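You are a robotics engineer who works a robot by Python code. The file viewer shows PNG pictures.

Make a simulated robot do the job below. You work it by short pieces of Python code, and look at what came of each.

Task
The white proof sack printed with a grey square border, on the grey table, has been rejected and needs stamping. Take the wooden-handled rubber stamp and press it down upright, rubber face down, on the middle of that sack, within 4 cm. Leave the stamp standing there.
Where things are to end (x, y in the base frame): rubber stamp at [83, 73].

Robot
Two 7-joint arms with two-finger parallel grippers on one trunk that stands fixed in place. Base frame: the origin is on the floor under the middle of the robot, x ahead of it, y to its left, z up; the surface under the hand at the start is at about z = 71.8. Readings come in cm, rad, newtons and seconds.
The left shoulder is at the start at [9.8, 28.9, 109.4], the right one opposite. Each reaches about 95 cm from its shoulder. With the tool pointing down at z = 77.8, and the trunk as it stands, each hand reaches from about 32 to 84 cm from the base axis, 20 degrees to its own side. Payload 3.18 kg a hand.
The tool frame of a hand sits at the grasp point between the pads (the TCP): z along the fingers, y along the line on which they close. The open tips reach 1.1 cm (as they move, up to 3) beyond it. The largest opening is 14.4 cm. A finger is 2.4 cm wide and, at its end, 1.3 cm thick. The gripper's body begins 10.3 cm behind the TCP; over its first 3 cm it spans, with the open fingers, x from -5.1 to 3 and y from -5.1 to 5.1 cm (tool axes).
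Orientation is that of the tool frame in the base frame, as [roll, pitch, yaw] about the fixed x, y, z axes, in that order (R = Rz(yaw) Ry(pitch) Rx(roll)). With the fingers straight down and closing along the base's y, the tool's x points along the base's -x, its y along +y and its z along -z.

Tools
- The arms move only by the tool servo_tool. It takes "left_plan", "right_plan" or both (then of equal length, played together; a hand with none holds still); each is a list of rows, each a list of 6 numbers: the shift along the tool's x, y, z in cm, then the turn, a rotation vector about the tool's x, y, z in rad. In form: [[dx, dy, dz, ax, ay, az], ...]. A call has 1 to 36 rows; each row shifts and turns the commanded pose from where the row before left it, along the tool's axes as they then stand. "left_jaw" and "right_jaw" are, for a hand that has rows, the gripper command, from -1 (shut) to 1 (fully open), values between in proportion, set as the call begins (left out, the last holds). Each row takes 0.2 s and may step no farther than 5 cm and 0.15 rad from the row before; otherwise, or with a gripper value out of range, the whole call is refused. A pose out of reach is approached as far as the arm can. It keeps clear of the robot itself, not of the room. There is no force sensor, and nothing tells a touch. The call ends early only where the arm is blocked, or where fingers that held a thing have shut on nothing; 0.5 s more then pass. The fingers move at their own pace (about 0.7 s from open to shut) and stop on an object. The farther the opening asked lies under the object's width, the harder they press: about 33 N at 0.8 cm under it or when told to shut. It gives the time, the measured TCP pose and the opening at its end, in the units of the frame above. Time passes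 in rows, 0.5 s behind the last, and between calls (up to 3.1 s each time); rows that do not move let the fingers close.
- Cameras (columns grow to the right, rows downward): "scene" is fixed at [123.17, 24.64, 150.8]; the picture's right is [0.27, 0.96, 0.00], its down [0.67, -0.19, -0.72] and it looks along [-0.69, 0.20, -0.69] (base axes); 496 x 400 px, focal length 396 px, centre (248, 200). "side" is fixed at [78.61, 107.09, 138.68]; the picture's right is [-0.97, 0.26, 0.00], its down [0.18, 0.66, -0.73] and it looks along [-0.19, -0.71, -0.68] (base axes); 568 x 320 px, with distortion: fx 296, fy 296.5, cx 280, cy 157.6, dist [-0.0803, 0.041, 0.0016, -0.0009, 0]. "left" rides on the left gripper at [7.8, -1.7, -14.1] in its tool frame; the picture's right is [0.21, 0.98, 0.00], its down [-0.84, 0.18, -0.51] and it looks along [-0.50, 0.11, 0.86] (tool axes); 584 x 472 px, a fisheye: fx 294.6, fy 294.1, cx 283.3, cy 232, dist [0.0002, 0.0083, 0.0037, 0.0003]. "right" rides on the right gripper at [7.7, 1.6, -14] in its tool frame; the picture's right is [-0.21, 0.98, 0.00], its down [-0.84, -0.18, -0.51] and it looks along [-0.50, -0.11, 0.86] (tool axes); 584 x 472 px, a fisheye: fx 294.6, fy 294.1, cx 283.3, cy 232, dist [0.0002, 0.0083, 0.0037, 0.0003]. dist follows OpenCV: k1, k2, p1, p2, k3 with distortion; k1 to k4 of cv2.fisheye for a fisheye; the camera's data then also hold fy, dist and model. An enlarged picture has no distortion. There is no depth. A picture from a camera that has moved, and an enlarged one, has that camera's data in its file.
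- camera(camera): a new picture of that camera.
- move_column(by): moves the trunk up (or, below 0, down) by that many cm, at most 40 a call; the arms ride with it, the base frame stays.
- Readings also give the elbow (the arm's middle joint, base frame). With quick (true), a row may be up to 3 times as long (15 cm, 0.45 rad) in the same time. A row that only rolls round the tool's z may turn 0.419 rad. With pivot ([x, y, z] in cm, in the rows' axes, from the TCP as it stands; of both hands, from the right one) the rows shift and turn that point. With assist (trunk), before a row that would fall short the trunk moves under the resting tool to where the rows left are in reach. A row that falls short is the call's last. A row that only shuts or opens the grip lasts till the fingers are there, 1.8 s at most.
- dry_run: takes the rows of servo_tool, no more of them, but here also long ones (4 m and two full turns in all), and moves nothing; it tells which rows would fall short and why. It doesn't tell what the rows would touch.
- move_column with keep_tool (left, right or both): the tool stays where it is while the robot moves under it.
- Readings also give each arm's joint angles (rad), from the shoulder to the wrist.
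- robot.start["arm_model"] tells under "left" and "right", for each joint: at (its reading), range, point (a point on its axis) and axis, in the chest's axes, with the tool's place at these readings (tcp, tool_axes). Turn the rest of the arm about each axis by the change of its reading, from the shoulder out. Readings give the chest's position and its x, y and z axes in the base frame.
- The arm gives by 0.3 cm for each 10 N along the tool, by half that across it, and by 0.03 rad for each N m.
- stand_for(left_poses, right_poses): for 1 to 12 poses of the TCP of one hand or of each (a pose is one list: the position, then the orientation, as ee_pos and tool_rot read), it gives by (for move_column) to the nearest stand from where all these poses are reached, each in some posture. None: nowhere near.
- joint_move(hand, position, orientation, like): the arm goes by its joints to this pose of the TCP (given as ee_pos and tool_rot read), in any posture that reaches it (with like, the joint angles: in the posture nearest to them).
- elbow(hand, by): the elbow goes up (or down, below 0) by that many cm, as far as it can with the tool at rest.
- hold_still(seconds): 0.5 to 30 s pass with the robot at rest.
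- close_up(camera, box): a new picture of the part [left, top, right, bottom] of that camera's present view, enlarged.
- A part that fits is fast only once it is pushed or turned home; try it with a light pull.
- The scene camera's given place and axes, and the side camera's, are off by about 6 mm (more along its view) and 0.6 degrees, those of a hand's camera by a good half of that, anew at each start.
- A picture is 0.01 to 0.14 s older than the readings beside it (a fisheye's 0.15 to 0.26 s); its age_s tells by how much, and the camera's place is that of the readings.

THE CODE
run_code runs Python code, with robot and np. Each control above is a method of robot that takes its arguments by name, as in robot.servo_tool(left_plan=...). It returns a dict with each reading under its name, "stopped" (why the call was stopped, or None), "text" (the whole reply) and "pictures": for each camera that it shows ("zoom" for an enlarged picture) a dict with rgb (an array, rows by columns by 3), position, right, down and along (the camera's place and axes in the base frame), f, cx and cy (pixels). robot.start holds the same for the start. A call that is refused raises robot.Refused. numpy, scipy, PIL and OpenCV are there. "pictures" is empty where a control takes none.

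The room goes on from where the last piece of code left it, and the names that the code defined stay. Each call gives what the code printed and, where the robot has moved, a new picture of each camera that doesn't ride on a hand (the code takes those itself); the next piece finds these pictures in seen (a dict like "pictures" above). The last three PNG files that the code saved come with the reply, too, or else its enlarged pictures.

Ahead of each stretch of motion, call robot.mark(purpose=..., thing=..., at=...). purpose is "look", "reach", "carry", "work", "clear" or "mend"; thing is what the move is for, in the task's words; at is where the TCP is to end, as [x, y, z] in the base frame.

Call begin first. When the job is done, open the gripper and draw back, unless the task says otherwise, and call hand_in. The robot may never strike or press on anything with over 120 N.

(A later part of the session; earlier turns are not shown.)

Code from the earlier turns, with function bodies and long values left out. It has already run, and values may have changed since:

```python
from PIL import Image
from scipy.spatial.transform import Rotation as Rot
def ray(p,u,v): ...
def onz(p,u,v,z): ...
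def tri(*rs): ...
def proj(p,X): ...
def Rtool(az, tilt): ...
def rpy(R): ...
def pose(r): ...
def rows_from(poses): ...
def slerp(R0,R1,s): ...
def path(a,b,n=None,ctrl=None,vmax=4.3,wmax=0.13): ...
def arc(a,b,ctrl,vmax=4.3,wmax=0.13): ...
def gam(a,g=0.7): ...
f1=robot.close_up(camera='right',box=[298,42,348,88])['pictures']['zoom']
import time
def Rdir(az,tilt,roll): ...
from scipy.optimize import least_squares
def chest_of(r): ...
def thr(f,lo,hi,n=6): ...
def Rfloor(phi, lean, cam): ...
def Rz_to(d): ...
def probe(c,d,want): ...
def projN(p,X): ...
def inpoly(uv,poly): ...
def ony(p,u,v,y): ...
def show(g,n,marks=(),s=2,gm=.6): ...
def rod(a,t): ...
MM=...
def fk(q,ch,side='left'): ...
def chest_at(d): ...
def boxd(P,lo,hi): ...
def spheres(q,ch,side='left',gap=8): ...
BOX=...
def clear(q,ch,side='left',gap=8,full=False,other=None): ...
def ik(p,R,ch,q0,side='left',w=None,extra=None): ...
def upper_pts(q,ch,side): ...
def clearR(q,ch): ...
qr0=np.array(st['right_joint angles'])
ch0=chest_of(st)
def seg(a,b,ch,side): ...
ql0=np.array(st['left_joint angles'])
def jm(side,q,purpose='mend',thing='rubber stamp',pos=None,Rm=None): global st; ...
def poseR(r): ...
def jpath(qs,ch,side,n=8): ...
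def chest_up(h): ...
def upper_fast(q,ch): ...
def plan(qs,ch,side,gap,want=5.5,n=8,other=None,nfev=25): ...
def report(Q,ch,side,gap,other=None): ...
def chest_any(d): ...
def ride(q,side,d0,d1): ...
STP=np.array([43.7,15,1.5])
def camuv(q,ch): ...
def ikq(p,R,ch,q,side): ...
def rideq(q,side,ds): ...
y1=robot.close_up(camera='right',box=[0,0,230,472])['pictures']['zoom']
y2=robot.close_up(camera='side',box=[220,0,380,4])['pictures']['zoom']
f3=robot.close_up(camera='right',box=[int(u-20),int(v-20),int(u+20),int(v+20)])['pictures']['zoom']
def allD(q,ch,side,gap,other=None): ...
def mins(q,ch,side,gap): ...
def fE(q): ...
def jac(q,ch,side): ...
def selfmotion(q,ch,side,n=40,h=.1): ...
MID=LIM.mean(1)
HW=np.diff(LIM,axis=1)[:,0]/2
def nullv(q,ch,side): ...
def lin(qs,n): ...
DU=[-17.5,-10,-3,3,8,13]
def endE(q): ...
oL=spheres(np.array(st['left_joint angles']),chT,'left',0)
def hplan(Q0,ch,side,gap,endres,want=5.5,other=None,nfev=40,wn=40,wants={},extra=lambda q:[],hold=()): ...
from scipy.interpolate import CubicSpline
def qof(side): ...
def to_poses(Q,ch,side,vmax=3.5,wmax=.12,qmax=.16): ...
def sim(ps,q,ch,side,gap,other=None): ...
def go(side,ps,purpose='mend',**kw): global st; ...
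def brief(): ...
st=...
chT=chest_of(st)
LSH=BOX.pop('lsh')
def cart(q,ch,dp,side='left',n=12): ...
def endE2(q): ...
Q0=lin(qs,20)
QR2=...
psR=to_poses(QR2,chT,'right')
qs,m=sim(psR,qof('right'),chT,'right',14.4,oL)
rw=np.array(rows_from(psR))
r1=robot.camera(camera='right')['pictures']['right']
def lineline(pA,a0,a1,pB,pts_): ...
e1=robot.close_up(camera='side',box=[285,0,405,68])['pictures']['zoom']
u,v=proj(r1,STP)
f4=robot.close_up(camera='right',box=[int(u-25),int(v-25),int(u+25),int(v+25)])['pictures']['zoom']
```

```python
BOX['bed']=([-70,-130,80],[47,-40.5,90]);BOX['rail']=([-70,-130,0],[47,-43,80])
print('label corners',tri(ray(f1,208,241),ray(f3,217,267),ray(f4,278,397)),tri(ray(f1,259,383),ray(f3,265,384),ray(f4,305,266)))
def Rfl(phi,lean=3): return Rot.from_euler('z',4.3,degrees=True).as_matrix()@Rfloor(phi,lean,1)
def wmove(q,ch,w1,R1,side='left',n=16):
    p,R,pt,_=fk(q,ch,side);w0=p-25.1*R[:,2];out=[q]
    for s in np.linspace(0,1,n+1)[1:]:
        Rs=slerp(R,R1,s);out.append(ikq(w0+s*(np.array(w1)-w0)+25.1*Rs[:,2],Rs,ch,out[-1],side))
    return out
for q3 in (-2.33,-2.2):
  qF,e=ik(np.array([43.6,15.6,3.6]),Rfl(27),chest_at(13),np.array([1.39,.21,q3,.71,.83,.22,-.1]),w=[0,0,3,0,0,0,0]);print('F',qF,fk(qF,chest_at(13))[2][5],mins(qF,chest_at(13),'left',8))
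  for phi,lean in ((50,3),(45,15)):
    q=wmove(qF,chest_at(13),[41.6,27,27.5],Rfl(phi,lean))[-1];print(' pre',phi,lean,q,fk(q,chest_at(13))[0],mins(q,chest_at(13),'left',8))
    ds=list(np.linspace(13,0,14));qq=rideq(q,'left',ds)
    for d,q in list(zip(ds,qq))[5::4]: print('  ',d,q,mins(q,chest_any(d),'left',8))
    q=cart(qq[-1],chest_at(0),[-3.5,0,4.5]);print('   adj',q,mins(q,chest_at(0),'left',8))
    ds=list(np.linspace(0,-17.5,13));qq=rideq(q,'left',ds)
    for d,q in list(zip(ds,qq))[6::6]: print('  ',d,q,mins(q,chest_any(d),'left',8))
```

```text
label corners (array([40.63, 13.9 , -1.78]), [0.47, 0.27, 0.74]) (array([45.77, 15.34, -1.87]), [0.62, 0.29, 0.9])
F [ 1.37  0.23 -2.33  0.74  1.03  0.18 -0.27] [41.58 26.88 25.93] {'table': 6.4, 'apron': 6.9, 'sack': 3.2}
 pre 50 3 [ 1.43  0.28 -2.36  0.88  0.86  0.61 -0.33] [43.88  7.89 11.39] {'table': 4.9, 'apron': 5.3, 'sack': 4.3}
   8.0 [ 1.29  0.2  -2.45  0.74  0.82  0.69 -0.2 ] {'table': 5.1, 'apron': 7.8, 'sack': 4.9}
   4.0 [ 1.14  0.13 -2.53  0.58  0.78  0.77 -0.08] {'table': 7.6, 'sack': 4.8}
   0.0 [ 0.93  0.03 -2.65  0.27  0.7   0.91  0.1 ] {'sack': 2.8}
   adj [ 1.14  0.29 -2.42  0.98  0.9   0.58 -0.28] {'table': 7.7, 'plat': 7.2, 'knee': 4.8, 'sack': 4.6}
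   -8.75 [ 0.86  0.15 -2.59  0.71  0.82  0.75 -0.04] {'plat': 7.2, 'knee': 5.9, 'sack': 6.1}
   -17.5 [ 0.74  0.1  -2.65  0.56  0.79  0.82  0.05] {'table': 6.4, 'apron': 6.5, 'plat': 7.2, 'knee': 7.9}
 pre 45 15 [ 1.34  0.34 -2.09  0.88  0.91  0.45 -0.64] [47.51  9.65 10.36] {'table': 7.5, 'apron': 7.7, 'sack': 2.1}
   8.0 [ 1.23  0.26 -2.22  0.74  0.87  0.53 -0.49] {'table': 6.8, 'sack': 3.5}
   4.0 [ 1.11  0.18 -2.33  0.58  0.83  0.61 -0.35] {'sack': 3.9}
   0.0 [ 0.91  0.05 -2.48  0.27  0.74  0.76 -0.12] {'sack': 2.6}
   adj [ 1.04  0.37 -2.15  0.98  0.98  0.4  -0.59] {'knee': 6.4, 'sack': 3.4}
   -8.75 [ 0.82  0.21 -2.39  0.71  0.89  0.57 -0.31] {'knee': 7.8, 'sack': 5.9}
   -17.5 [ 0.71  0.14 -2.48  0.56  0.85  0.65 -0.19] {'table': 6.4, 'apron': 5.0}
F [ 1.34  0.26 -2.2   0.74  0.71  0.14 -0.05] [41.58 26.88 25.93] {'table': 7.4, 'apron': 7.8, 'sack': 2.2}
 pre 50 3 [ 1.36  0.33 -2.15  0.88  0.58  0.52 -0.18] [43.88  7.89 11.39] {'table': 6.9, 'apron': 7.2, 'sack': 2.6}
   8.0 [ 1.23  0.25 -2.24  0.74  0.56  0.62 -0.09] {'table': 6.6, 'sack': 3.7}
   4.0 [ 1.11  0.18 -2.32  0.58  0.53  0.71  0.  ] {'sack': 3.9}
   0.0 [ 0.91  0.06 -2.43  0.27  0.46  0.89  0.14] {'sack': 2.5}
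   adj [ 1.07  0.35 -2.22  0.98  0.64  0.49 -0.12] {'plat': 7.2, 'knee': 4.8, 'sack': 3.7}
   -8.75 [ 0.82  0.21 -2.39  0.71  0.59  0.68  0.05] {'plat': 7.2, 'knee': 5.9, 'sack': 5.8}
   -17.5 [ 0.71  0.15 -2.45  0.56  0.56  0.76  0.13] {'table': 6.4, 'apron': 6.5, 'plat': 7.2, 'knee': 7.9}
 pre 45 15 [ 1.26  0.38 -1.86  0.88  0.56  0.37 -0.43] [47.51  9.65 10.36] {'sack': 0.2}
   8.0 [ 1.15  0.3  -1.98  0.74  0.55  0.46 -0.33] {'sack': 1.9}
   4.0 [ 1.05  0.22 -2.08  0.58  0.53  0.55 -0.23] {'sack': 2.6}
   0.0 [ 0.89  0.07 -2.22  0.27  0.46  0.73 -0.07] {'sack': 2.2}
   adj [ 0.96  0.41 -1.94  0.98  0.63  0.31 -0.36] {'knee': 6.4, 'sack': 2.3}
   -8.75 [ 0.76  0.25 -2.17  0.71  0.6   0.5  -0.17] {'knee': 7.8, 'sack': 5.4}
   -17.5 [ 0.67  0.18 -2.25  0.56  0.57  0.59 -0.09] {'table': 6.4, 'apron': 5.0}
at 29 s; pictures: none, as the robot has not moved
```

```python
chT=chest_of(st);oR=spheres(qof('right'),chT,'right',2.2);oR=(oR[0]+[0,3,0],oR[1])
def smin(q,ch,side='left'): return np.linalg.svd(jac(q,ch,side)*np.r_[1,1,1,.3,.3,.3][:,None],compute_uv=False)[-1]
def endL(q):
    p,R,pt,_=fk(q,chT);return np.r_[2*(pt[5]-[38.5,28,65.5]),10*Rot.from_matrix(R.T@Rfl(48,5)).as_rotvec(),25*(q[2]+2.38)]
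t0=time.time();cand=[];qLe=[0.78,0.2,-2.35,0.68,0.6,0.7,0.0];ql=qof('left')
for via,hold in (([[-.2,1.7,-.4,1.9,1.1,-.3,1.0],[.5,.8,-1.5,1.6,.8,.3,.5]],()),([[-.3,1.7,0,1.9,1.1,-.5,1.0],[.3,.9,-1.3,1.6,.8,-.3,.5]],()),([[0,1.7,-.4,1.7,1.1,-.3,1.0],[.6,.8,-1.5,1.6,.8,.3,.5]],(0,1,2,3,4))):
    Q,c=hplan(lin([ql]+via+[qLe],22),chT,'left',8,endL,want=6,nfev=50,other=oR,extra=lambda q:[60*max(0,.06-smin(q,chT))],hold=hold)
    cand.append((c,Q,hold));print(c,time.time()-t0)
    for i,q in list(enumerate(Q))[::2]:
        f=fk(q,chT);print('*' if i-1 in hold else ' ',q,f[0],f[2][3],round(smin(q,chT),3),mins(q,chT,'left',8),allD(q,chT,'left',8,oR)['arm2'].min().round(1))
```

```text
6.913124411900201 25.710604190826416
  [-0.81  2.48  0.34  1.7   1.28 -0.3   1.27] [ 72.29  38.68 104.2 ] [ 28.52  50.43 141.04] 0.035 {} 42.2
  [-0.64  2.37  0.2   1.94  1.1  -0.48  1.21] [ 64.43  43.18 102.88] [ 23.5   53.87 142.38] 0.059 {} 42.6
  [-0.38  2.16 -0.07  2.19  0.96 -0.56  1.14] [54.37 46.8  99.96] [ 15.52  59.23 140.54] 0.073 {} 39.9
  [-0.16  1.96 -0.4   2.33  0.77 -0.63  1.2 ] [46.54 47.14 94.08] [ 10.02  62.94 135.28] 0.068 {} 36.2
  [-0.14  1.69 -0.57  2.34  0.56 -0.71  1.33] [41.83 43.09 85.26] [  8.09  65.17 125.4 ] 0.051 {} 30.2
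  [-0.16  1.32 -0.65  2.24  0.52 -0.68  1.24] [39.87 33.95 77.01] [  5.78  63.58 111.91] 0.068 {'table': 6.1} 21.6
  [-0.02  1.04 -0.84  2.07  0.57 -0.56  1.  ] [39.11 23.76 70.7 ] [  6.55  59.05 102.7 ] 0.077 {'table': 6.0, 'sack': 6.7} 14.8
  [ 0.19  0.87 -1.11  1.85  0.62 -0.43  0.67] [39.41 16.03 65.05] [11.26 54.75 98.17] 0.069 {'table': 6.8, 'apron': 7.6, 'sack': 6.5} 13.2
  [ 0.45  0.74 -1.45  1.62  0.64 -0.31  0.32] [39.41 11.67 59.33] [17.84 50.96 97.04] 0.062 {'table': 7.2, 'apron': 6.4, 'sack': 7.7} 13.2
  [ 0.68  0.58 -1.82  1.4   0.65 -0.14  0.06] [39.29  9.4  54.27] [24.62 46.26 97.69] 0.057 {'table': 6.6, 'apron': 7.0, 'plat': 6.6} 14.2
  [ 0.82  0.41 -2.16  1.14  0.62  0.15  0.03] [39.64  9.16 50.21] [28.94 40.84 98.23] 0.061 {'table': 6.7, 'apron': 7.0, 'plat': 6.5} 17.4
  [ 0.81  0.27 -2.37  0.83  0.51  0.57  0.14] [40.13  9.96 48.12] [29.23 36.52 96.84] 0.061 {'table': 5.2, 'apron': 6.1, 'plat': 7.6} 20.2
6.878819842247189 55.39548420906067
  [-0.81  2.48  0.34  1.7   1.28 -0.3   1.27] [ 72.29  38.68 104.2 ] [ 28.52  50.43 141.04] 0.035 {} 42.2
  [-0.64  2.37  0.21  1.94  1.1  -0.47  1.2 ] [ 64.85  42.88 103.38] [ 23.62  53.63 142.57] 0.058 {} 42.8
  [-0.38  2.18 -0.05  2.18  0.98 -0.54  1.13] [ 55.24  46.26 101.19] [ 15.76  58.72 141.27] 0.071 {} 40.2
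  [-0.13  2.   -0.38  2.33  0.81 -0.6   1.16] [47.55 46.82 96.26] [  9.98  62.36 136.83] 0.074 {} 36.6
  [-0.08  1.79 -0.59  2.37  0.61 -0.68  1.29] [42.48 44.1  88.41] [  8.19  64.74 129.09] 0.054 {} 31.5
  [-0.13  1.44 -0.65  2.3   0.53 -0.68  1.26] [40.13 36.29 79.81] [  6.69  64.67 116.28] 0.059 {'table': 7.3} 23.4
  [-0.04  1.13 -0.81  2.14  0.57 -0.57  1.04] [38.99 26.34 72.88] [  6.43  60.85 105.63] 0.073 {'table': 6.1} 16.0
  [ 0.16  0.92 -1.07  1.91  0.62 -0.44  0.72] [39.22 17.34 66.91] [10.29 56.03 99.34] 0.069 {'table': 6.0, 'apron': 8.0, 'sack': 6.0} 12.8
  [ 0.41  0.77 -1.4   1.67  0.64 -0.32  0.36] [39.44 12.11 60.73] [16.81 51.82 97.31] 0.062 {'table': 6.8, 'apron': 6.5, 'sack': 7.8} 13.2
  [ 0.66  0.6  -1.78  1.43  0.65 -0.16  0.08] [39.35  9.43 55.05] [23.87 46.94 97.59] 0.057 {'table': 6.5, 'apron': 6.8, 'plat': 6.9} 13.8
  [ 0.81  0.42 -2.13  1.15  0.63  0.14  0.03] [39.64  9.08 50.45] [28.66 41.22 98.15] 0.06 {'table': 6.7, 'apron': 7.0, 'plat': 6.5} 17.3
  [ 0.81  0.27 -2.37  0.83  0.51  0.57  0.15] [40.09  9.99 48.08] [29.23 36.52 96.84] 0.061 {'table': 5.2, 'apron': 6.2, 'plat': 7.5} 20.2
10.587058628238596 82.55003261566162
  [-0.81  2.48  0.34  1.7   1.28 -0.3   1.27] [ 72.29  38.68 104.2 ] [ 28.52  50.43 141.04] 0.035 {} 42.2
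* [-0.91  2.32  0.57  1.71  1.31 -0.52  1.19] [ 72.15  38.61 104.17] [ 27.42  54.3  136.85] 0.051 {} 41.9
* [-0.91  2.33  0.56  1.72  1.28 -0.52  1.23] [ 72.06  38.57 104.15] [ 27.43  54.2  137.03] 0.051 {} 41.7
  [-0.72  2.23  0.37  1.89  1.1  -0.48  1.08] [ 66.89  41.88 104.3 ] [ 22.66  57.02 138.38] 0.056 {} 43.7
  [-0.4   1.78  0.08  2.09  0.85 -0.38  0.77] [ 58.81  44.34 102.29] [ 11.04  64.39 129.06] 0.046 {} 40.5
  [-0.09  1.16 -0.28  2.06  0.66 -0.23  0.52] [57.63 35.54 95.  ] [  6.69  61.86 107.64] 0.07 {} 30.6
  [ 0.15  1.06 -0.72  2.01  0.53 -0.13  0.24] [53.9  23.95 87.13] [ 10.2   59.52 104.01] 0.063 {} 17.3
  [ 0.33  1.04 -1.17  2.03  0.45 -0.1   0.04] [43.16 14.88 78.91] [ 12.89  58.79 103.76] 0.057 {'table': 5.8} 5.9
  [ 0.52  0.86 -1.58  1.82  0.55 -0.1   0.02] [34.99  9.49 66.72] [ 17.89  54.49 100.53] 0.06 {'table': 7.4, 'sack': 8.0} 10.8
  [ 0.74  0.62 -1.9   1.48  0.65 -0.01  0.05] [37.65  8.28 57.49] [25.39 47.7  99.36] 0.059 {'table': 7.1, 'apron': 7.7, 'plat': 6.0} 12.8
  [ 0.84  0.41 -2.18  1.15  0.63  0.22  0.11] [39.3   8.7  51.21] [29.24 41.11 98.65] 0.064 {'table': 6.6, 'apron': 7.2, 'plat': 6.4} 16.9
  [ 0.81  0.27 -2.37  0.83  0.49  0.57  0.17] [39.92 10.   48.05] [29.22 36.51 96.83] 0.062 {'table': 5.2, 'apron': 6.3, 'plat': 7.4} 20.2
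at 29 s; pictures: none, as the robot has not moved
```

```python
def endE3(q):
    r=[];Qr=rideq(q,'right',DU)
    for d,qq in zip(DU,Qr):
        D=allD(qq,chest_any(d),'right',2.2)
        r+=[max(0,(5 if k!='chest' else 2)-v.min()) for k,v in D.items()]+list(40*np.maximum(np.abs(qq[3:])-[2.36,2.6,2.1,2.7],0))
    return np.r_[r,(Qr[-1][:2]-[0.02,-.01])*[15,60],np.maximum(np.abs(camuv(Qr[-1],chest_at(13))-[0,-15])-[40,22],0)*.3]
QRa,c=hplan(lin([qof('right')]*2,3),chT,'right',2.2,endE3,want=2,nfev=25)
for d,q in zip(DU,rideq(QRa[-1],'right',DU)): print(d,q,fk(q,chest_any(d),'right')[0],mins(q,chest_any(d),'right',2.2))
QL=cand[0][1]
psL=to_poses(QL[:8],chT,'left');qsL,mL=sim(psL,qof('left'),chT,'left',8,oR);print(len(psL),qsL[-1],QL[7],mL)
psR=path(fk(QRa[0],chT,'right')[:2],fk(QRa[-1],chT,'right')[:2],n=len(psL)-1);qsR,mR=sim(psR,qof('right'),chT,'right',2.2);print(qsR[-1],mR)
d=robot.dry_run(left_plan=rows_from(psL),right_plan=rows_from(psR))['text'];print(d)
if 'fall short' not in d and min(list(mL.values())+[9])>5 and qsR[-1][1]<.03:
    robot.mark(purpose='mend',thing='rubber stamp',at=psL[-1][0].round(1).tolist())
    st=robot.servo_tool(left_plan=rows_from(psL),right_plan=rows_from(psR));brief()
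```

```text
-17.5 [-0.31 -0.03 -0.15  2.07 -2.37  1.27 -0.6 ] [40.91 -1.07 85.23] {'panel': 5.4, 'roller': 7.6, 'bed': 6.2, 'boxes': 7.2}
-10 [-0.29 -0.03 -0.15  2.1  -2.37  1.27 -0.6 ] [40.91 -1.07 77.73] {'table': 5.9, 'panel': 5.4, 'bed': 4.7, 'boxes': 7.2}
-3 [-0.19 -0.03 -0.16  2.2  -2.38  1.26 -0.63] [40.91 -1.07 70.73] {'table': 4.9, 'apron': 7.9, 'panel': 5.9, 'bed': 4.3, 'boxes': 7.1}
3 [-0.11 -0.03 -0.17  2.28 -2.37  1.25 -0.67] [40.91 -1.07 64.73] {'table': 4.6, 'apron': 7.7, 'bed': 4.2, 'boxes': 7.0, 'rail': 7.0}
8 [-0.04 -0.03 -0.18  2.34 -2.36  1.23 -0.72] [40.91 -1.07 59.73] {'table': 4.8, 'apron': 7.6, 'plat': 6.1, 'hips': 6.3, 'bed': 4.1, 'boxes': 7.0, 'rail': 6.8}
13 [ 0.01 -0.02 -0.19  2.39 -2.33  1.21 -0.78] [40.91 -1.07 54.73] {'table': 7.2, 'apron': 7.6, 'plat': 4.4, 'hips': 3.2, 'panel': 7.8, 'bed': 4.1, 'boxes': 7.1, 'rail': 6.6}
15 [-0.12  1.85 -0.52  2.35  0.66 -0.67  1.27] [-0.12  1.85 -0.52  2.35  0.66 -0.67  1.27] {}
[-0.31 -0.03 -0.15  2.07 -2.37  1.27 -0.6 ] {'panel': 4.7, 'roller': 7.5, 'bed': 2.3, 'boxes': 7.3, 'rail': 6.9}
every row is in reach
t 33.3 stopped None chest [3.1, -0.04, 123.2] [1.0, 0.0, -0.0063] [-31.0, 5.9]
   left [43.71, 46.01, 90.12] [2.967, 0.607, 2.746] gap 0.01 q [-0.012, 1.817, -0.599, 2.351, 0.724, -0.682, 1.183] elbow [7.69, 64.45, 130.05]
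   right [40.79, -1.16, 85.17] [-1.843, -0.579, -0.29] gap 2.16 q [-0.304, -0.028, -0.147, 2.065, -2.367, 1.279, -0.606] elbow [-2.88, -27.33, 87.6]
at 33 s; pictures: scene, side
```

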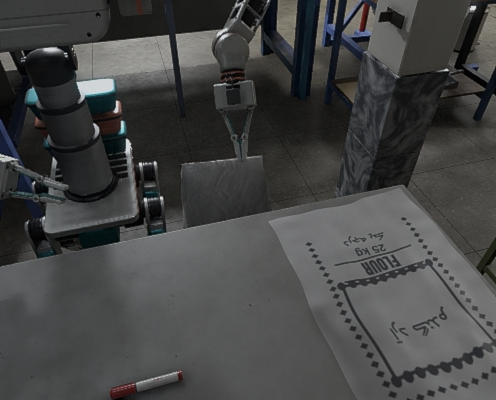

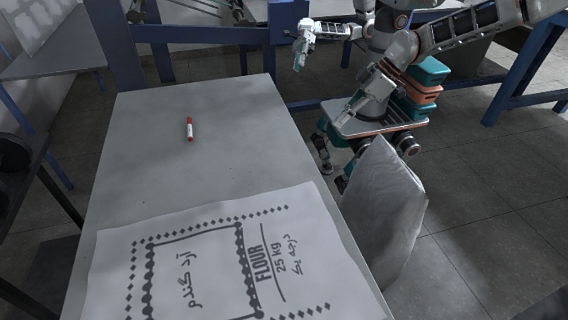

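```python
chT=chest_of(st);oR=spheres(qof('right'),chT,'right',2.2)
Q0=QL[7:].copy();Q0[0]=qof('left')
QL2,c=hplan(Q0,chT,'left',9,endL,want=6,nfev=40,other=oR,extra=lambda q:[60*max(0,.06-smin(q,chT))])
psL=to_poses(QL2,chT,'left',qmax=.13);print(len(psL),robot.dry_run(left_plan=rows_from(psL))['text'])
for e in (0,-.3,-.15,.15,.3):
    q=qof('left')+e*nullv(qof('left'),chT,'left');qs,m=sim(psL,q,chT,'left',9,oR);print(e,qs[-1],m)
print(np.array([p[0] for p in psL[::3]]))
```

```text
36 every row is in reach
0 [ 0.81  0.27 -2.38  0.83  0.53  0.57  0.13] {'table': 5.2, 'apron': 6.0, 'plat': 6.0, 'knee': 8.3, 'sack': 5.9}
-0.3 [ 0.77  0.31 -2.23  0.83  0.3   0.53  0.26] {'table': 5.2, 'apron': 6.0, 'plat': 6.0, 'knee': 8.3, 'sack': 5.9}
-0.15 [ 0.79  0.29 -2.3   0.83  0.41  0.55  0.2 ] {'table': 5.2, 'apron': 6.0, 'plat': 6.0, 'knee': 8.3, 'sack': 5.9}
0.15 [ 0.84  0.24 -2.47  0.83  0.66  0.6   0.06] {'table': 5.2, 'apron': 6.0, 'plat': 6.0, 'knee': 8.3, 'sack': 5.9}
0.3 [ 0.86  0.21 -2.57  0.83  0.79  0.64  0.  ] {'table': 5.2, 'apron': 6.0, 'plat': 6.0, 'knee': 8.3, 'sack': 5.9}
[[43.71 45.96 90.15]
 [42.35 42.33 85.69]
 [40.53 35.64 79.92]
 [38.71 27.28 74.47]
 [38.38 19.6  70.14]
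 [38.6  14.6  65.66]
 [38.86 11.35 61.25]
 [39.09  9.32 57.13]
 [39.47  8.53 53.53]
 [39.84  8.71 50.73]
 [40.06  9.22 49.09]
 [40.13  9.73 48.33]]
at 33 s; pictures: scene, side
```

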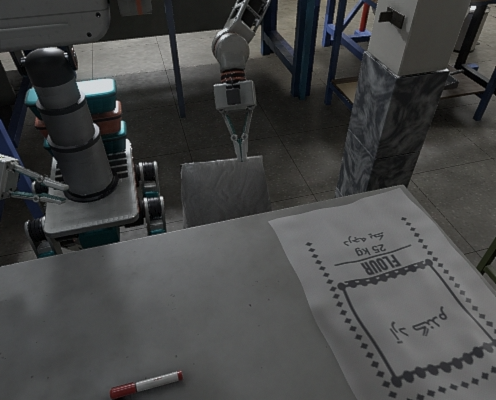

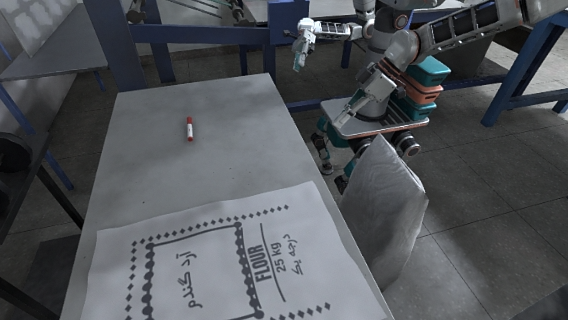

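```python
psL=to_poses(QL2,chT,'left',qmax=.16)
go('left',psL,left_jaw=0.2)
def pics():
    global cl,cr
    cl=robot.camera(camera='left')['pictures']['left'];cr=robot.camera(camera='right')['pictures']['right']
    Image.fromarray(gam(np.hstack([cl['rgb'],cr['rgb']]))).save('a.png')
pics()
ds=[-17.5,-14,-11.6,-9,-6,-3,0,2,4,6]
for d,q in zip(ds,rideq(qof('left'),'left',ds)): print(d,q,fk(q,chest_any(d))[2][3],mins(q,chest_any(d),'left',8.6))
```

```text
t 40.8 stopped None chest [3.1, -0.03, 123.22] [1.0, 0.0, -0.0063] [-31.0, 5.9]
   left [40.21, 10.03, 48.17] [3.06, 0.805, 1.562] gap 8.62 q [0.791, 0.291, -2.304, 0.833, 0.424, 0.546, 0.187] elbow [28.76, 37.18, 96.41]
   right [40.79, -1.16, 85.18] [-1.843, -0.579, -0.29] gap 2.16 q [-0.304, -0.028, -0.147, 2.065, -2.367, 1.279, -0.606] elbow [-2.88, -27.33, 87.6]
-17.5 [ 0.79  0.29 -2.3   0.83  0.42  0.55  0.19] [28.89 37.2  96.56] {'table': 4.9, 'apron': 5.7, 'plat': 7.8}
-14 [ 0.79  0.29 -2.3   0.83  0.42  0.55  0.19] [28.89 37.2  93.06] {'table': 6.2, 'apron': 6.3, 'plat': 7.8, 'knee': 7.1, 'sack': 7.8}
-11.6 [ 0.79  0.29 -2.3   0.83  0.42  0.55  0.19] [28.89 37.2  90.66] {'table': 7.2, 'apron': 7.1, 'plat': 7.8, 'knee': 6.5, 'sack': 7.3}
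-9 [ 0.87  0.34 -2.26  0.92  0.44  0.48  0.15] [30.19 38.75 87.94] {'table': 7.8, 'apron': 7.6, 'plat': 7.8, 'knee': 6.2, 'sack': 6.5}
-6 [ 0.95  0.39 -2.21  1.01  0.45  0.42  0.11] [31.39 40.36 84.65] {'plat': 7.8, 'knee': 5.8, 'sack': 5.7}
-3 [ 1.02  0.43 -2.16  1.09  0.45  0.35  0.07] [32.35 41.85 81.23] {'plat': 7.8, 'knee': 5.7, 'sack': 4.8}
0 [ 1.09  0.47 -2.1   1.15  0.45  0.3   0.03] [33.12 43.22 77.72] {'plat': 7.8, 'knee': 5.3, 'sack': 3.9}
2 [ 1.13  0.5  -2.07  1.2   0.45  0.26  0.01] [33.55 44.08 75.35] {'plat': 8.0, 'knee': 5.2, 'sack': 3.2}
4 [ 1.17  0.53 -2.03  1.24  0.45  0.23 -0.01] [33.9  44.88 72.95] {'plat': 8.0, 'knee': 5.2, 'sack': 2.6}
6 [ 1.2   0.55 -1.99  1.27  0.44  0.2  -0.03] [34.2  45.63 70.55] {'table': 7.8, 'knee': 5.2, 'sack': 2.0}
at 41 s; pictures: scene, side, a.png
```

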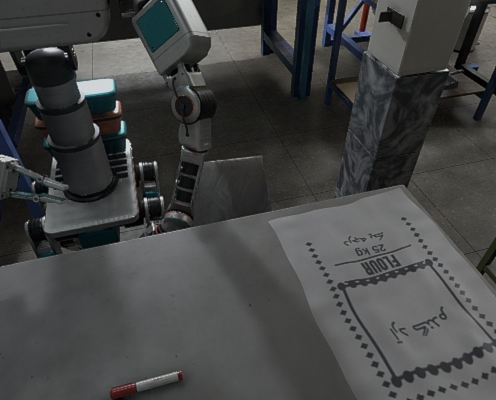

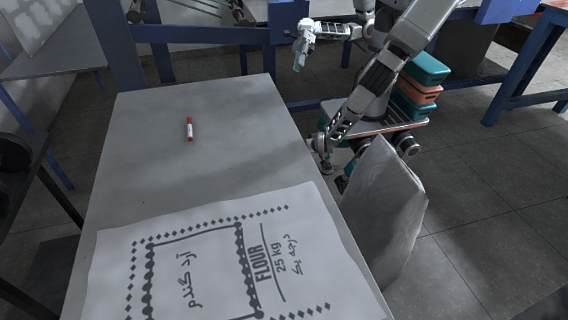

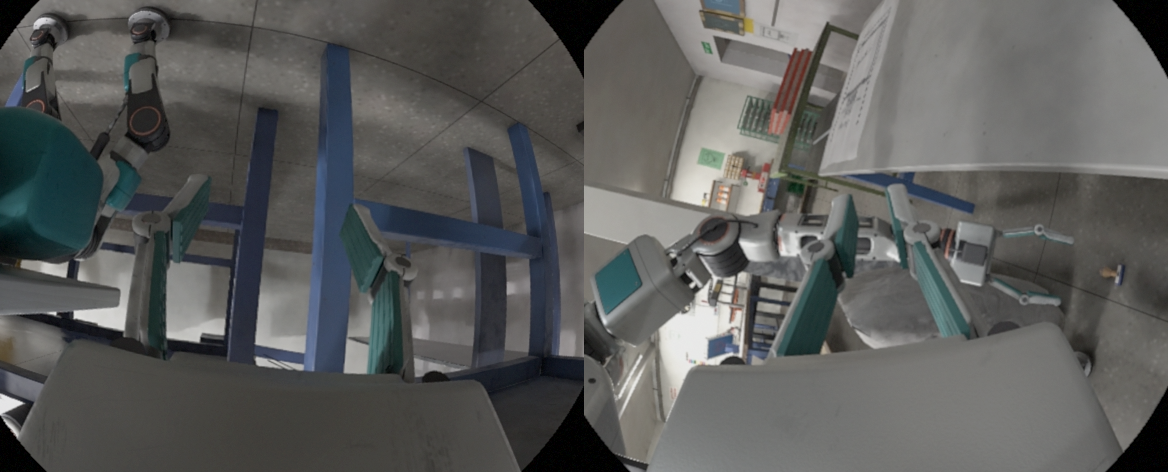

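```python
def col(by,purpose='mend'):
    global st
    robot.mark(purpose=purpose,thing='rubber stamp',at=(np.array(st['left_ee_pos'])+[0,0,by]).round(1).tolist())
    st=robot.move_column(by=by);brief();ch=chest_of(st)
    print(mins(qof('left'),ch,'left',st['left_finger_gap']),mins(qof('right'),ch,'right',2.2),clearR(qof('right'),ch))
    return not st['stopped']
col(-16);pics()
```

```text
t 42.9 stopped the arm was blocked; the commanded pose is now the measured one chest [6.37, 0.11, 112.5] [0.9872, -0.0003, -0.1596] [-20.4, 16.5]
   left [39.32, 9.9, 36.13] [3.083, 0.81, 1.577] gap 8.62 q [0.815, 0.384, -2.033, 0.913, 0.068, 0.447, 0.351] elbow [28.16, 40.05, 83.58]
   right [40.43, -1.22, 73.04] [-1.851, -0.559, -0.287] gap 2.16 q [-0.192, 0.227, -0.325, 2.11, -2.196, 0.956, -0.408] elbow [-1.01, -36.2, 77.91]
{'plat': 6.6, 'knee': 4.6, 'sack': 4.5} {'table': 5.5, 'panel': 3.7, 'bed': -2.0, 'rail': -0.0} {'panel': 13.5, 'roller': 13.5, 'table': 47.5, 'head': 17.8, 'rest': (-2.0, 'bed')}
at 43 s; pictures: scene, side, a.png
```

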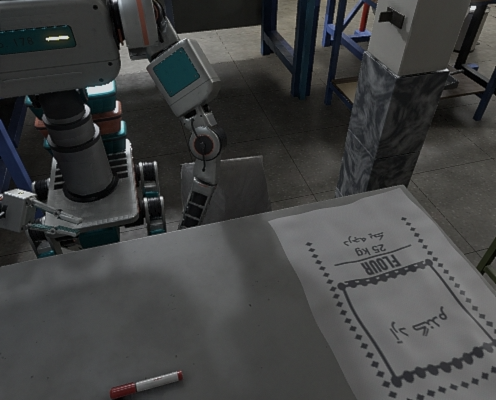

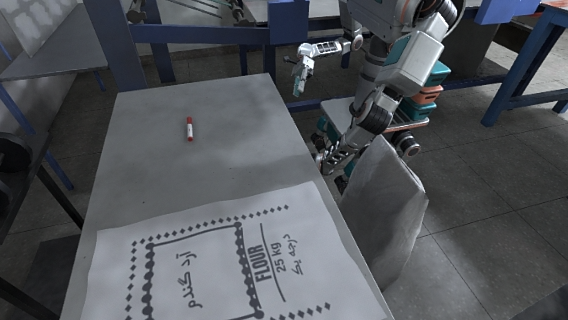

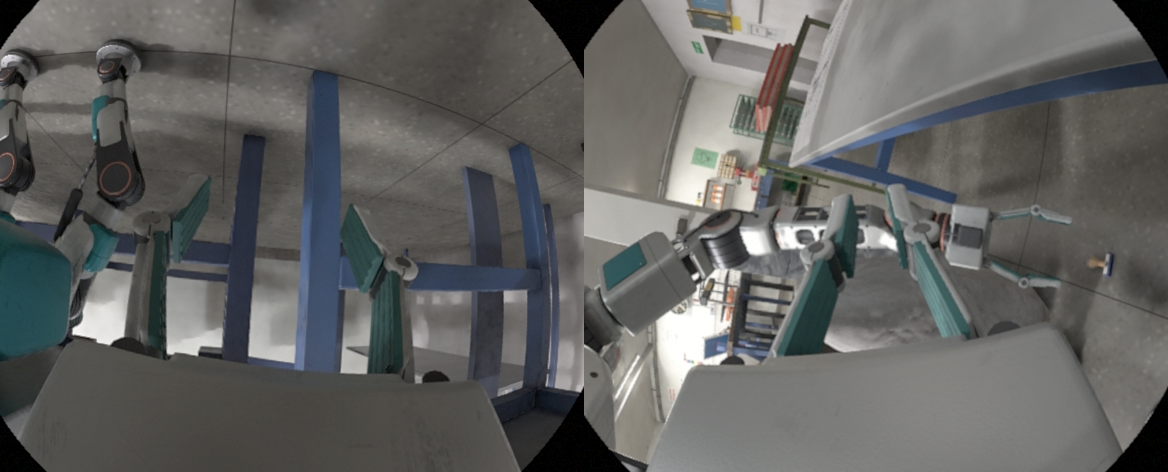

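```python
e1=robot.close_up(camera='side',box=[300,0,400,56])['pictures']['zoom'];show(e1,'a')
chS=chest_of(robot.start);ch1=(np.array([10.94,.16,105.2]),rod(np.array([0,1.,0]),.3877));ch3=chest_of(st)
runs=[('left',MM['left']['at'],[0.531,2.258,-0.223,1.979,2.665,-1.569,0.649],chS,ch1),('right',MM['right']['at'],[2.34,0.141,-1.754,1.6,-1.707,1.747,-2.281],chS,ch1),
('left',ql0,[-0.808,2.48,0.335,1.698,1.286,-0.305,1.267],ch0,chT),('right',qr0,[1.988,0.051,-1.906,1.312,-1.587,1.689,-2.506],ch0,chT),
('left',[0.791,0.291,-2.304,0.833,0.424,0.546,0.187],qof('left'),chT,ch3),('right',[-0.304,-0.028,-0.147,2.065,-2.367,1.279,-0.606],qof('right'),chT,ch3)]
for side,a,b,c0,c1_ in runs:
    a=np.array(a,float);b=np.array(b,float);A=fk(a,c0,side);B=fk(b,c1_,side);q=a.copy()
    for s in np.linspace(0,1,20):
        ch=(c0[0]+s*(c1_[0]-c0[0]),slerp(c0[1],c1_[1],s));q=ikq(A[0]+s*(B[0]-A[0]),slerp(A[1],B[1],s),ch,q,side)
    qm=(a+b)/2;n=nullv((q+b)/2,c1_,side);dr=(b-q)@n;sg=np.sign(dr);n=sg*nullv(qm,c1_,side)
    x=(qm-MID)/HW
    man=lambda q:np.log(np.linalg.svd(jac(q,c1_,side),compute_uv=False).prod())
    print(side,'drift %.2f'%abs(dr),'n',n,'mid %.2f'%((MID-qm)@n),'mid/hw %.2f'%(-x/HW@n),'cubic %.2f'%(-x**5/HW@n),'home %.2f'%((MM[side]['at']-qm)@n),'zero %.2f'%(-qm@n),'manip %.2f'%((man(qm+.01*n)-man(qm))/.01),'delbow',fk(b,c1_,side)[2][3]-fk(q,c1_,side)[2][3])
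```

```text
left drift 0.18 n [-0.12  0.49 -0.28  0.    0.16  0.58 -0.55] mid 0.25 mid/hw -0.17 cubic -0.11 home -0.09 zero -0.18 manip 0.61 delbow [ 0.23 -1.86  2.56]
right drift 0.07 n [ 0.37 -0.07 -0.46 -0.    0.63 -0.5   0.07] mid 0.73 mid/hw -0.02 cubic -0.02 home -0.04 zero 0.47 manip -0.05 delbow [-0.31  0.15  0.88]
left drift 0.22 n [ 0.26  0.4  -0.56 -0.   -0.27  0.49  0.38] mid 0.22 mid/hw -0.08 cubic -0.08 home -0.73 zero -0.46 manip -0.41 delbow [ 0.6  -2.27  2.22]
right drift 0.05 n [ 0.36 -0.09 -0.47 -0.    0.65 -0.47  0.04] mid 0.56 mid/hw -0.04 cubic -0.03 home -0.09 zero 0.34 manip -0.06 delbow [-0.19  0.17  0.48]
left drift 0.48 n [-0.15  0.1   0.44 -0.   -0.75 -0.08  0.44] mid 1.13 mid/hw 0.19 cubic 0.08 home -0.24 zero 1.16 manip 0.06 delbow [-1.9   1.23 -0.97]
right drift 0.53 n [ 0.12  0.48 -0.34  0.    0.31 -0.59  0.44] mid 2.11 mid/hw 0.42 cubic 0.08 home -0.23 zero 1.48 manip -0.38 delbow [ 2.25 -8.65  0.04]
at 43 s; pictures: a.png
```

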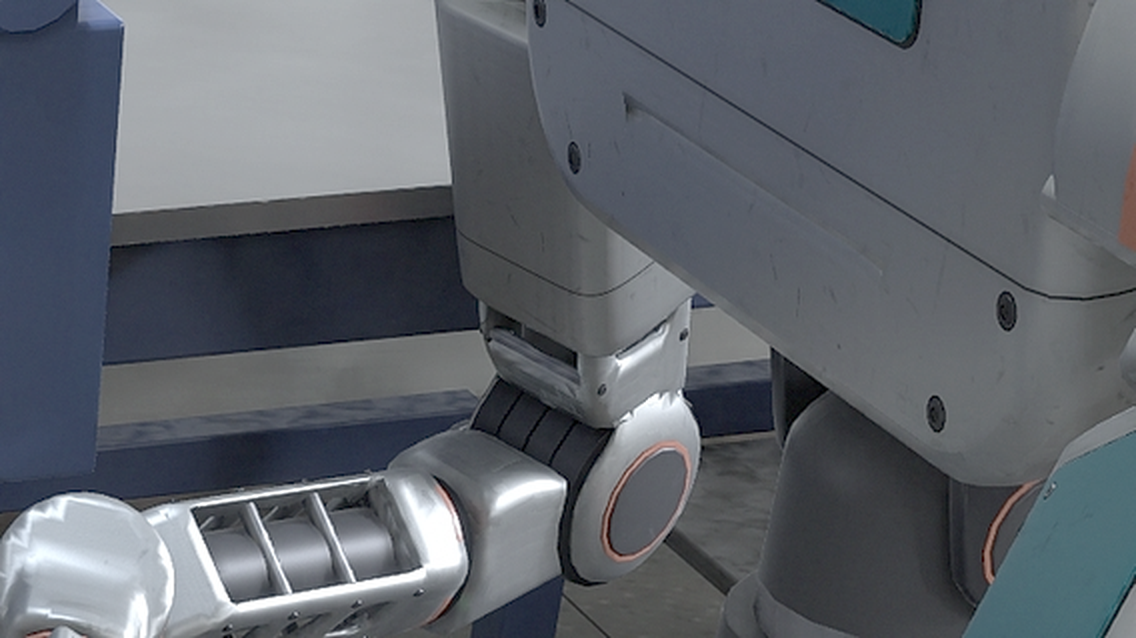

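```python
def dnow(): return 13.0+st['trunk travel left (down, up)'][0]
def keepq(q,side,ds,ch=None):
    p,R,_,_=fk(q,chest_any(ds[0]),side);out=[q]
    for d in ds[1:]: out.append(ikq(p,R,chest_any(d),out[-1],side))
    return out
ch=chest_of(st);d0=dnow();print(d0,chest_any(d0)[0],ch[0])
DK=list(np.linspace(d0,13,6))
def pull(q,ch,side): 
    n=nullv(q,ch,side);return (MID-q)@n*np.sign(n[1])
def endE4(q):
    r=[];Qr=keepq(q,'right',DK)
    for d,qq in zip(DK,Qr):
        D=allD(qq,chest_any(d),'right',2.2)
        r+=[max(0,(5 if k!='chest' else 2)-v.min()) for k,v in D.items()]+list(40*np.maximum(np.abs(qq[3:])-[2.36,2.5,2.1,2.6],0))
    return np.r_[r,(Qr[-1][:2]-[0.02,-.03])*[15,40],40*(q[1]+.05),np.maximum(np.abs(camuv(Qr[-1],chest_at(13))-[0,-15])-[45,28],0)*.3]
QRa,c=hplan(lin([qof('right'),[-.1,-.05,-.15,1.5,-2.2,1.0,-.6]],8),ch,'right',2.2,endE4,want=4,nfev=50,extra=lambda q:[60*max(0,.05-smin(q,ch,'right'))]);print(c)
for q in QRa: print(q,fk(q,ch,'right')[0],fk(q,ch,'right')[2][3],mins(q,ch,'right',2.2))
for d,q in zip(DK,keepq(QRa[-1],'right',DK)): print(round(d,1),q,mins(q,chest_any(d),'right',2.2),camuv(q,chest_any(d)),round(pull(q,chest_any(d),'right'),2))
def left_adjust(wx,step,q3=-2.42,dist=68.8,n=4):
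    ch=chest_of(st);d0=dnow();ds=list(np.linspace(d0,d0+step,3))
    def endA(q):
        p,R,pt,_=fk(q,ch);r=[]
        for d,qq in zip(ds,keepq(q,'left',ds)): r+=[max(0,5-v.min()) for v in allD(qq,chest_any(d),'left',8.6).values()]
        return np.r_[r,1*(pt[5][:2]-[wx,27]),5*(np.linalg.norm(pt[5]-pt[1])-dist),4*Rot.from_matrix(R.T@Rfl(48,5)).as_rotvec(),15*(q[2]-q3)]
    Q,c=hplan(lin([qof('left')]*2,n),ch,'left',8.6,endA,want=4,nfev=30)
    for q in Q: print(q,fk(q,ch)[0],fk(q,ch)[1][:,2],mins(q,ch,'left',8.6))
    for d,q in zip(ds,keepq(Q[-1],'left',ds)): print(' keep',round(d,1),q,mins(q,chest_any(d),'left',8.6))
    return Q
QLa=left_adjust(39.5,5)
```

```text
-7.399999999999999 [  5.91   0.12 112.82] [  6.37   0.11 112.5 ]
3.661989275716881
[-0.19  0.23 -0.33  2.11 -2.2   0.96 -0.41] [40.34 -1.15 73.11] [ -1.21 -36.01  77.7 ] {'table': 5.5, 'panel': 3.7, 'bed': -2.0, 'rail': -0.0}
[-0.26  0.02 -0.29  2.01 -2.18  0.86 -0.28] [42.16  1.47 71.64] [ -3.93 -28.47  77.8 ] {'table': 4.0, 'apron': 7.0, 'bed': 3.4, 'boxes': 7.8, 'rail': 7.5}
[-0.28 -0.04 -0.25  1.94 -2.18  0.85 -0.2 ] [42.44  1.12 67.98] [ -4.38 -26.65  78.03] {'table': 4.0, 'apron': 7.0, 'bed': 4.6, 'boxes': 5.9}
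[-0.25 -0.03 -0.21  1.85 -2.19  0.89 -0.13] [42.89 -0.87 63.79] [ -3.49 -27.12  77.69] {'table': 4.0, 'apron': 6.3, 'bed': 4.4, 'boxes': 6.8}
[-0.21 -0.01 -0.15  1.77 -2.19  0.92 -0.06] [43.84 -3.62 59.97] [ -2.12 -27.84  77.22] {'table': 6.0, 'apron': 5.1, 'plat': 7.7, 'bed': 4.1}
[-0.18 -0.01 -0.09  1.67 -2.18  0.95  0.03] [44.61 -6.5  56.36] [ -1.   -28.09  76.9 ] {'table': 7.1, 'apron': 4.1, 'plat': 6.9, 'bed': 4.0, 'rail': 7.9}
[-0.16 -0.02 -0.02  1.58 -2.15  0.97  0.11] [44.83 -9.37 52.96] [ -0.31 -27.92  76.73] {'apron': 4.9, 'plat': 6.6, 'bed': 4.3}
[-0.15 -0.04  0.06  1.49 -2.1   0.98  0.2 ] [ 44.6  -12.3   49.87] [  0.14 -27.56  76.63] {'apron': 7.3, 'plat': 6.8, 'bed': 4.7, 'rail': 7.7}
[-0.14 -0.06  0.15  1.39 -2.04  0.99  0.29] [ 44.04 -15.37  47.12] [  0.48 -27.18  76.57] {'plat': 7.3, 'hips': 7.3, 'bed': 5.1, 'rail': 5.6}
-7.4 [-0.14 -0.06  0.15  1.39 -2.04  0.99  0.29] {'plat': 7.8, 'hips': 7.9, 'bed': 5.1, 'rail': 5.7} [ 41.81 -40.44] 1.97
-3.3 [-0.13 -0.05  0.13  1.63 -2.12  1.01  0.43] {'plat': 7.8, 'hips': 7.3, 'bed': 4.8, 'rail': 5.7} [ 41.81 -40.44] 1.87
0.8 [-0.11 -0.05  0.12  1.83 -2.18  1.03  0.54] {'plat': 7.8, 'hips': 6.4, 'bed': 4.5, 'boxes': 7.5, 'rail': 5.7} [ 41.81 -40.44] 1.74
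4.8 [-0.08 -0.04  0.11  2.02 -2.24  1.06  0.63] {'plat': 7.8, 'hips': 5.6, 'bed': 4.4, 'boxes': 7.2, 'rail': 5.7} [ 41.81 -40.44] 1.6
8.9 [-0.05 -0.04  0.11  2.2  -2.28  1.09  0.7 ] {'plat': 7.8, 'hips': 5.0, 'bed': 4.4, 'boxes': 7.0, 'rail': 5.7} [ 41.81 -40.44] 1.47
13.0 [-0.03 -0.04  0.12  2.36 -2.31  1.12  0.76] {'plat': 7.7, 'hips': 4.5, 'bed': 4.4, 'boxes': 6.9, 'rail': 5.7} [ 41.81 -40.44] 1.35
[ 0.81  0.38 -2.03  0.91  0.07  0.45  0.35] [39.39  9.92 36.25] [ 0.07 -0.72 -0.69] {'plat': 6.6, 'knee': 4.6, 'sack': 4.5}
[ 0.83  0.35 -2.09  0.87  0.07  0.44  0.4 ] [39.14 10.51 34.9 ] [ 0.05 -0.69 -0.72] {'plat': 6.4, 'knee': 4.4, 'sack': 4.6}
[ 0.84  0.3  -2.18  0.79  0.06  0.43  0.49] [38.83 11.45 33.05] [ 0.02 -0.64 -0.77] {'plat': 6.3, 'knee': 4.3, 'sack': 4.9}
[ 0.85  0.23 -2.28  0.7   0.05  0.45  0.58] [38.57 12.61 31.18] [-0.02 -0.58 -0.81] {'plat': 6.3, 'knee': 4.1, 'sack': 5.3}
[ 0.84  0.17 -2.39  0.59  0.03  0.48  0.69] [38.39 13.87 29.53] [-0.05 -0.52 -0.85] {'plat': 6.5, 'knee': 3.9, 'sack': 5.7}
 keep -7.4 [ 0.84  0.17 -2.39  0.59  0.03  0.48  0.69] {'apron': 7.3, 'plat': 7.5, 'knee': 5.1, 'sack': 6.5}
 keep -4.9 [ 1.02  0.28 -2.37  0.91  0.07  0.28  0.71] {'table': 6.9, 'apron': 7.3, 'plat': 7.5, 'knee': 5.1, 'sack': 7.0}
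 keep -2.4 [ 1.18  0.36 -2.37  1.13  0.08  0.15  0.74] {'table': 5.6, 'apron': 7.1, 'plat': 7.5, 'knee': 5.1, 'sack': 7.0}
at 43 s; pictures: none, as the robot has not moved
```

```python
BOX['leg']=([52.5,-20,0],[58,-14,70])
QRa,c=hplan(QRa,ch,'right',2.2,endE4,want=4,nfev=30,extra=lambda q:[60*max(0,.05-smin(q,ch,'right'))]);print(c,QRa[-1],fk(QRa[-1],ch,'right')[0])
def resample(Q,ch,side,m):
    Q=np.array(Q);L=np.r_[0,np.cumsum(np.linalg.norm(np.diff(Q,axis=0),axis=1))];cs=CubicSpline(L/L[-1],Q,bc_type='natural')
    t=np.linspace(0,1,m+1);return [fk(q,ch,side)[:2] for q in cs(0.35*t+0.65*(3*t**2-2*t**3))]
QLa=left_adjust(40.5,5)
psR=to_poses(QRa,ch,'right');psL=resample(QLa,ch,'left',len(psR)-1)
qsR,mR=sim(psR,qof('right'),ch,'right',2.2);qsL,mL=sim(psL,qof('left'),ch,'left',8.6);print(len(psR),qsR[:,1],mR,qsL[-1],mL)
d=robot.dry_run(left_plan=rows_from(psL),right_plan=rows_from(psR))['text'];print(d)
if 'fall short' not in d and min(mL.values())>3.5 and min(v for k,v in mR.items() if k not in('bed','rail'))>3.3:
    robot.mark(purpose='mend',thing='rubber stamp',at=psL[-1][0].round(1).tolist())
    st=robot.servo_tool(left_plan=rows_from(psL),right_plan=rows_from(psR));brief();pics()
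```

```text
3.5553192177175115 [-0.14 -0.06  0.16  1.39 -2.13  1.06  0.42] [ 42.55 -14.88  46.23]
[ 0.81  0.38 -2.03  0.91  0.07  0.45  0.35] [39.39  9.92 36.25] [ 0.07 -0.72 -0.69] {'plat': 6.6, 'knee': 4.6, 'sack': 4.5}
[ 0.83  0.35 -2.09  0.87  0.06  0.45  0.4 ] [39.15 10.38 35.08] [ 0.04 -0.7  -0.72] {'plat': 6.5, 'knee': 4.5, 'sack': 4.7}
[ 0.85  0.3  -2.18  0.79  0.05  0.46  0.48] [38.87 11.12 33.5 ] [ 0.   -0.65 -0.76] {'plat': 6.4, 'knee': 4.4, 'sack': 5.2}
[ 0.86  0.23 -2.29  0.7   0.03  0.5   0.58] [38.63 12.06 31.93] [-0.04 -0.61 -0.79] {'plat': 6.5, 'knee': 4.2, 'sack': 5.8}
[ 0.85  0.17 -2.39  0.59  0.    0.55  0.67] [38.48 13.09 30.57] [-0.08 -0.55 -0.83] {'apron': 7.4, 'plat': 6.7, 'knee': 4.0, 'sack': 6.5}
 keep -7.4 [ 0.85  0.17 -2.39  0.59  0.    0.55  0.67] {'table': 7.3, 'apron': 6.3, 'plat': 7.5, 'knee': 5.1, 'sack': 7.3}
 keep -4.9 [ 1.04  0.28 -2.38  0.91  0.04  0.35  0.71] {'table': 6.0, 'apron': 6.3, 'plat': 7.5, 'knee': 5.1, 'sack': 7.9}
 keep -2.4 [ 1.19  0.36 -2.38  1.13  0.05  0.22  0.74] {'table': 5.0, 'apron': 6.3, 'plat': 7.5, 'knee': 5.1, 'sack': 7.9}
21 [ 0.23  0.2   0.17  0.13  0.08  0.03 -0.02 -0.06 -0.08 -0.09 -0.09 -0.08 -0.07 -0.07 -0.06 -0.06 -0.06 -0.06 -0.06 -0.06 -0.06] {'table': 3.7, 'apron': 5.3, 'plat': 4.5, 'hips': 7.3, 'knee': 8.2, 'panel': 4.3, 'bed': -1.2, 'boxes': 4.1, 'mast': 7.2, 'rail': 0.8, 'leg': 5.7} [ 0.85  0.17 -2.39  0.59  0.    0.55  0.68] {'table': 8.2, 'apron': 7.4, 'plat': 6.4, 'knee': 4.0, 'sack': 4.5}
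right hand would fall short: row 15, 16, 17, 18, 19, 20 (row 15: the arm would meet the robot's body; short by 0.5 cm and 0.017 rad; no clear posture reaches the last pose from here; it does with the tool turned by [-0.175, 0.192, 0.035] rad about the base axes; with assist the robot looks for a place from which the rows are in reach)
at 43 s; pictures: scene, side
```

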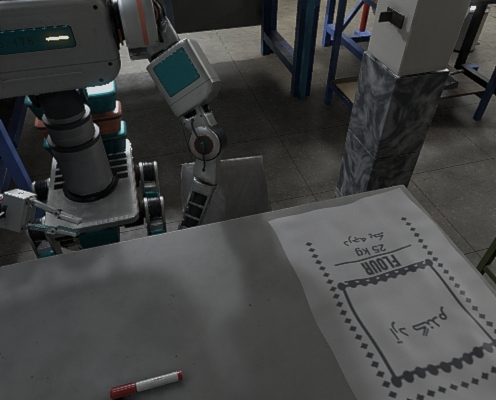

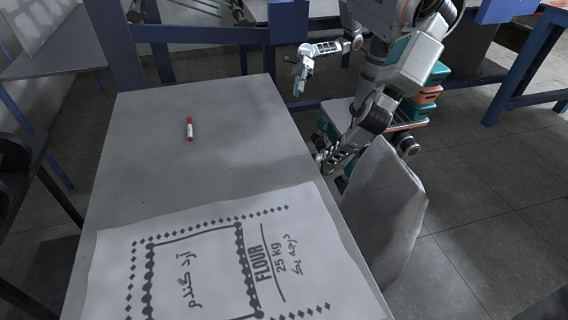

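```python
for i in (13,14,15): f=fk(qsR[i],ch,'right');print(i,qsR[i],f[0],f[1][:,2],f[2][5],f[2][3])
base=psR[:10];pb,Rb=base[-1];OBS=[]
def okR(ps): 
    t=robot.dry_run(right_plan=rows_from(ps))['text'];return 'every row' in t,t
for off,dv in (([0,0,0],[0,0,-1]),([0,-8,0],[0,0,-1]),([6,0,0],[0,0,-1]),([-8,0,0],[0,0,-1]),([-8,-25,0],[0,0,-1]),([-15,-25,0],[0,0,-1]),([16,0,-22],[-1,0,0]),([16,-15,-22],[-1,0,0]),([16,-30,-22],[-1,0,0])):
    a=pb+[off[0],off[1],0];b=pb+off;dv=np.array(dv,float);pre_=base+[(a+1e-3,Rb),(b,Rb)]
    s=thr(lambda s:not okR(pre_+[(b+s*dv,Rb)])[0],0,32,6)
    q=sim(pre_+[(b+k/8*s*dv,Rb) for k in range(1,9)],qof('right'),ch,'right',2.2)[0][-1]
    P,r,nm=spheres(q,ch,'right',2.2);t=okR(pre_+[(b+(s+.3)*dv,Rb)])[1]
    print(off,dv,s,'tcp',fk(q,ch,'right')[0],'wrist',fk(q,ch,'right')[2][5],'elbow',fk(q,ch,'right')[2][3],t[30:95])
    if 'body' in t: OBS.append((P,r,nm))
```

```text
13 [-0.22 -0.07 -0.03  1.65 -2.21  0.96  0.17] [43.21 -7.42 54.17] [ 0.57  0.71 -0.41] [ 28.94 -25.28  64.55] [ -2.27 -26.25  77.34]
14 [-0.2  -0.06  0.01  1.6  -2.2   0.98  0.22] [43.19 -8.95 52.4 ] [ 0.56  0.7  -0.43] [ 29.05 -26.64  63.25] [ -1.7  -26.52  77.15]
15 [-0.19 -0.06  0.04  1.56 -2.19  1.    0.27] [ 43.12 -10.35  50.86] [ 0.56  0.7  -0.45] [ 29.04 -27.88  62.04] [ -1.19 -26.72  77.  ]
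[0, 0, 0] [ 0.  0. -1.] 7.5 tcp [42.67 -0.86 55.9 ] wrist [ 27.46 -19.55  62.92] elbow [ -2.5  -24.85  77.54] ow 12 (row 12: the arm would meet the robot's body; short by 0.6 
[0, -8, 0] [ 0.  0. -1.] 7.5 tcp [42.67 -8.86 55.9 ] wrist [ 27.46 -27.55  62.92] elbow [ -2.95 -29.23  77.47] ow 12 (row 12: the arm would meet the robot's body; short by 0.6 
[6, 0, 0] [ 0.  0. -1.] 12.5 tcp [48.67 -0.86 50.9 ] wrist [ 33.46 -19.55  57.92] elbow [  5.37 -23.86  76.13] ow 12 (row 12: the arm would meet the robot's body; short by 0.8 
[-8, 0, 0] [ 0.  0. -1.] 5.5 tcp [34.67 -0.86 57.9 ] wrist [ 19.46 -19.55  64.92] elbow [ -9.78 -25.62  80.64] ow 12 (row 12: the arm would meet the robot's body; short by 0.7 
[-8, -25, 0] [ 0.  0. -1.] 26.5 tcp [ 34.7  -25.88  37.69] wrist [ 19.33 -44.43  44.72] elbow [ 11.92 -36.91  76.78] ow 12 (row 12: the arm is stretched; short by 0.8 cm and 0.0 rad;
[-15, -25, 0] [ 0.  0. -1.] 5.0 tcp [ 27.67 -25.86  58.4 ] wrist [ 12.46 -44.55  65.42] elbow [-14.22 -38.67  85.24] ow 12 (row 12: the arm would meet the robot's body; short by 1.1 
[16, 0, -22] [-1.  0.  0.] 0.5 tcp [56.85 -1.3  43.99] wrist [ 41.33 -19.75  50.97] elbow [ 24.08 -25.5   79.4 ] ow 11, 12 (row 11: the arm is stretched; short by 3.4 cm and 0.0 
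[16, -15, -22] [-1.  0.  0.] 0.5 tcp [ 55.14 -15.19  41.97] wrist [ 40.76 -34.06  50.17] elbow [ 25.49 -29.79  79.97] ow 11, 12 (row 11: the arm is stretched; short by 3.0 cm and 0.0 
[16, -30, -22] [-1.  0.  0.] 0.5 tcp [ 67.36 -70.95 102.27] wrist [ 42.6  -74.87 103.54] elbow [ 11.11 -65.16 110.84] ow 11, 12 (row 11: the arm is stretched; short by 6.5 cm and 0.0
at 43 s; pictures: scene, side
```

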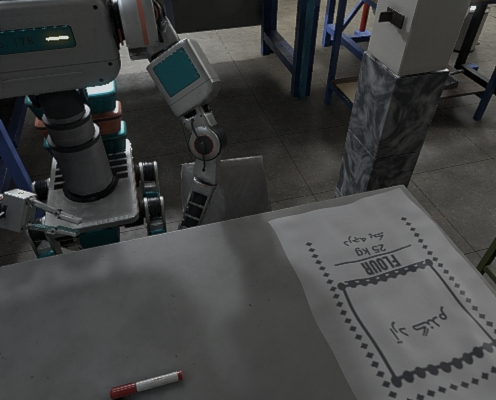

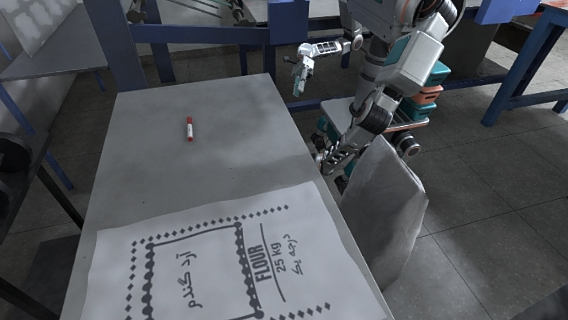

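```python
OBS=OBS[:4]
for off in ([-8,-25,-14],[-2,-25,-12]):
    a=pb+[off[0],off[1],0];b=pb+off;dv=np.array([0,1.,0]);pre_=base+[(a,Rb),(b,Rb)]
    s=thr(lambda s:not okR(pre_+[(b+s*dv,Rb)])[0],0,24,6)
    q=sim(pre_+[(b+k/8*s*dv,Rb) for k in range(1,9)],qof('right'),ch,'right',2.2)[0][-1]
    t=okR(pre_+[(b+(s+.3)*dv,Rb)])[1];print(s,fk(q,ch,'right')[2][[3,5]],t[30:95])
    if 'body' in t: OBS.append(spheres(q,ch,'right',2.2))
s=least_squares(lambda a:np.r_[[(boxd(P,[-28,-a[1],0],a)-r).min() for P,r,_ in OBS],.05*(a-[27,25,57])],[27,25,57]);print(s.x,s.fun)
BOX['env']=([-28,-s.x[1],0],list(s.x))
```

```text
6.75 [[ -5.51 -34.    78.81]
 [ 19.45 -37.8   56.42]] ow 12 (row 12: the arm would meet the robot's body; short by 1.0 
7.875 [[ -2.17 -33.57  77.56]
 [ 25.46 -36.68  58.42]] ow 12 (row 12: the arm would meet the robot's body; short by 0.8 
[27.5  24.47 56.4 ] [ 0.72  1.41 -0.42 -1.59 -0.63  0.08  0.03 -0.03 -0.03]
at 43 s; pictures: scene, side
```

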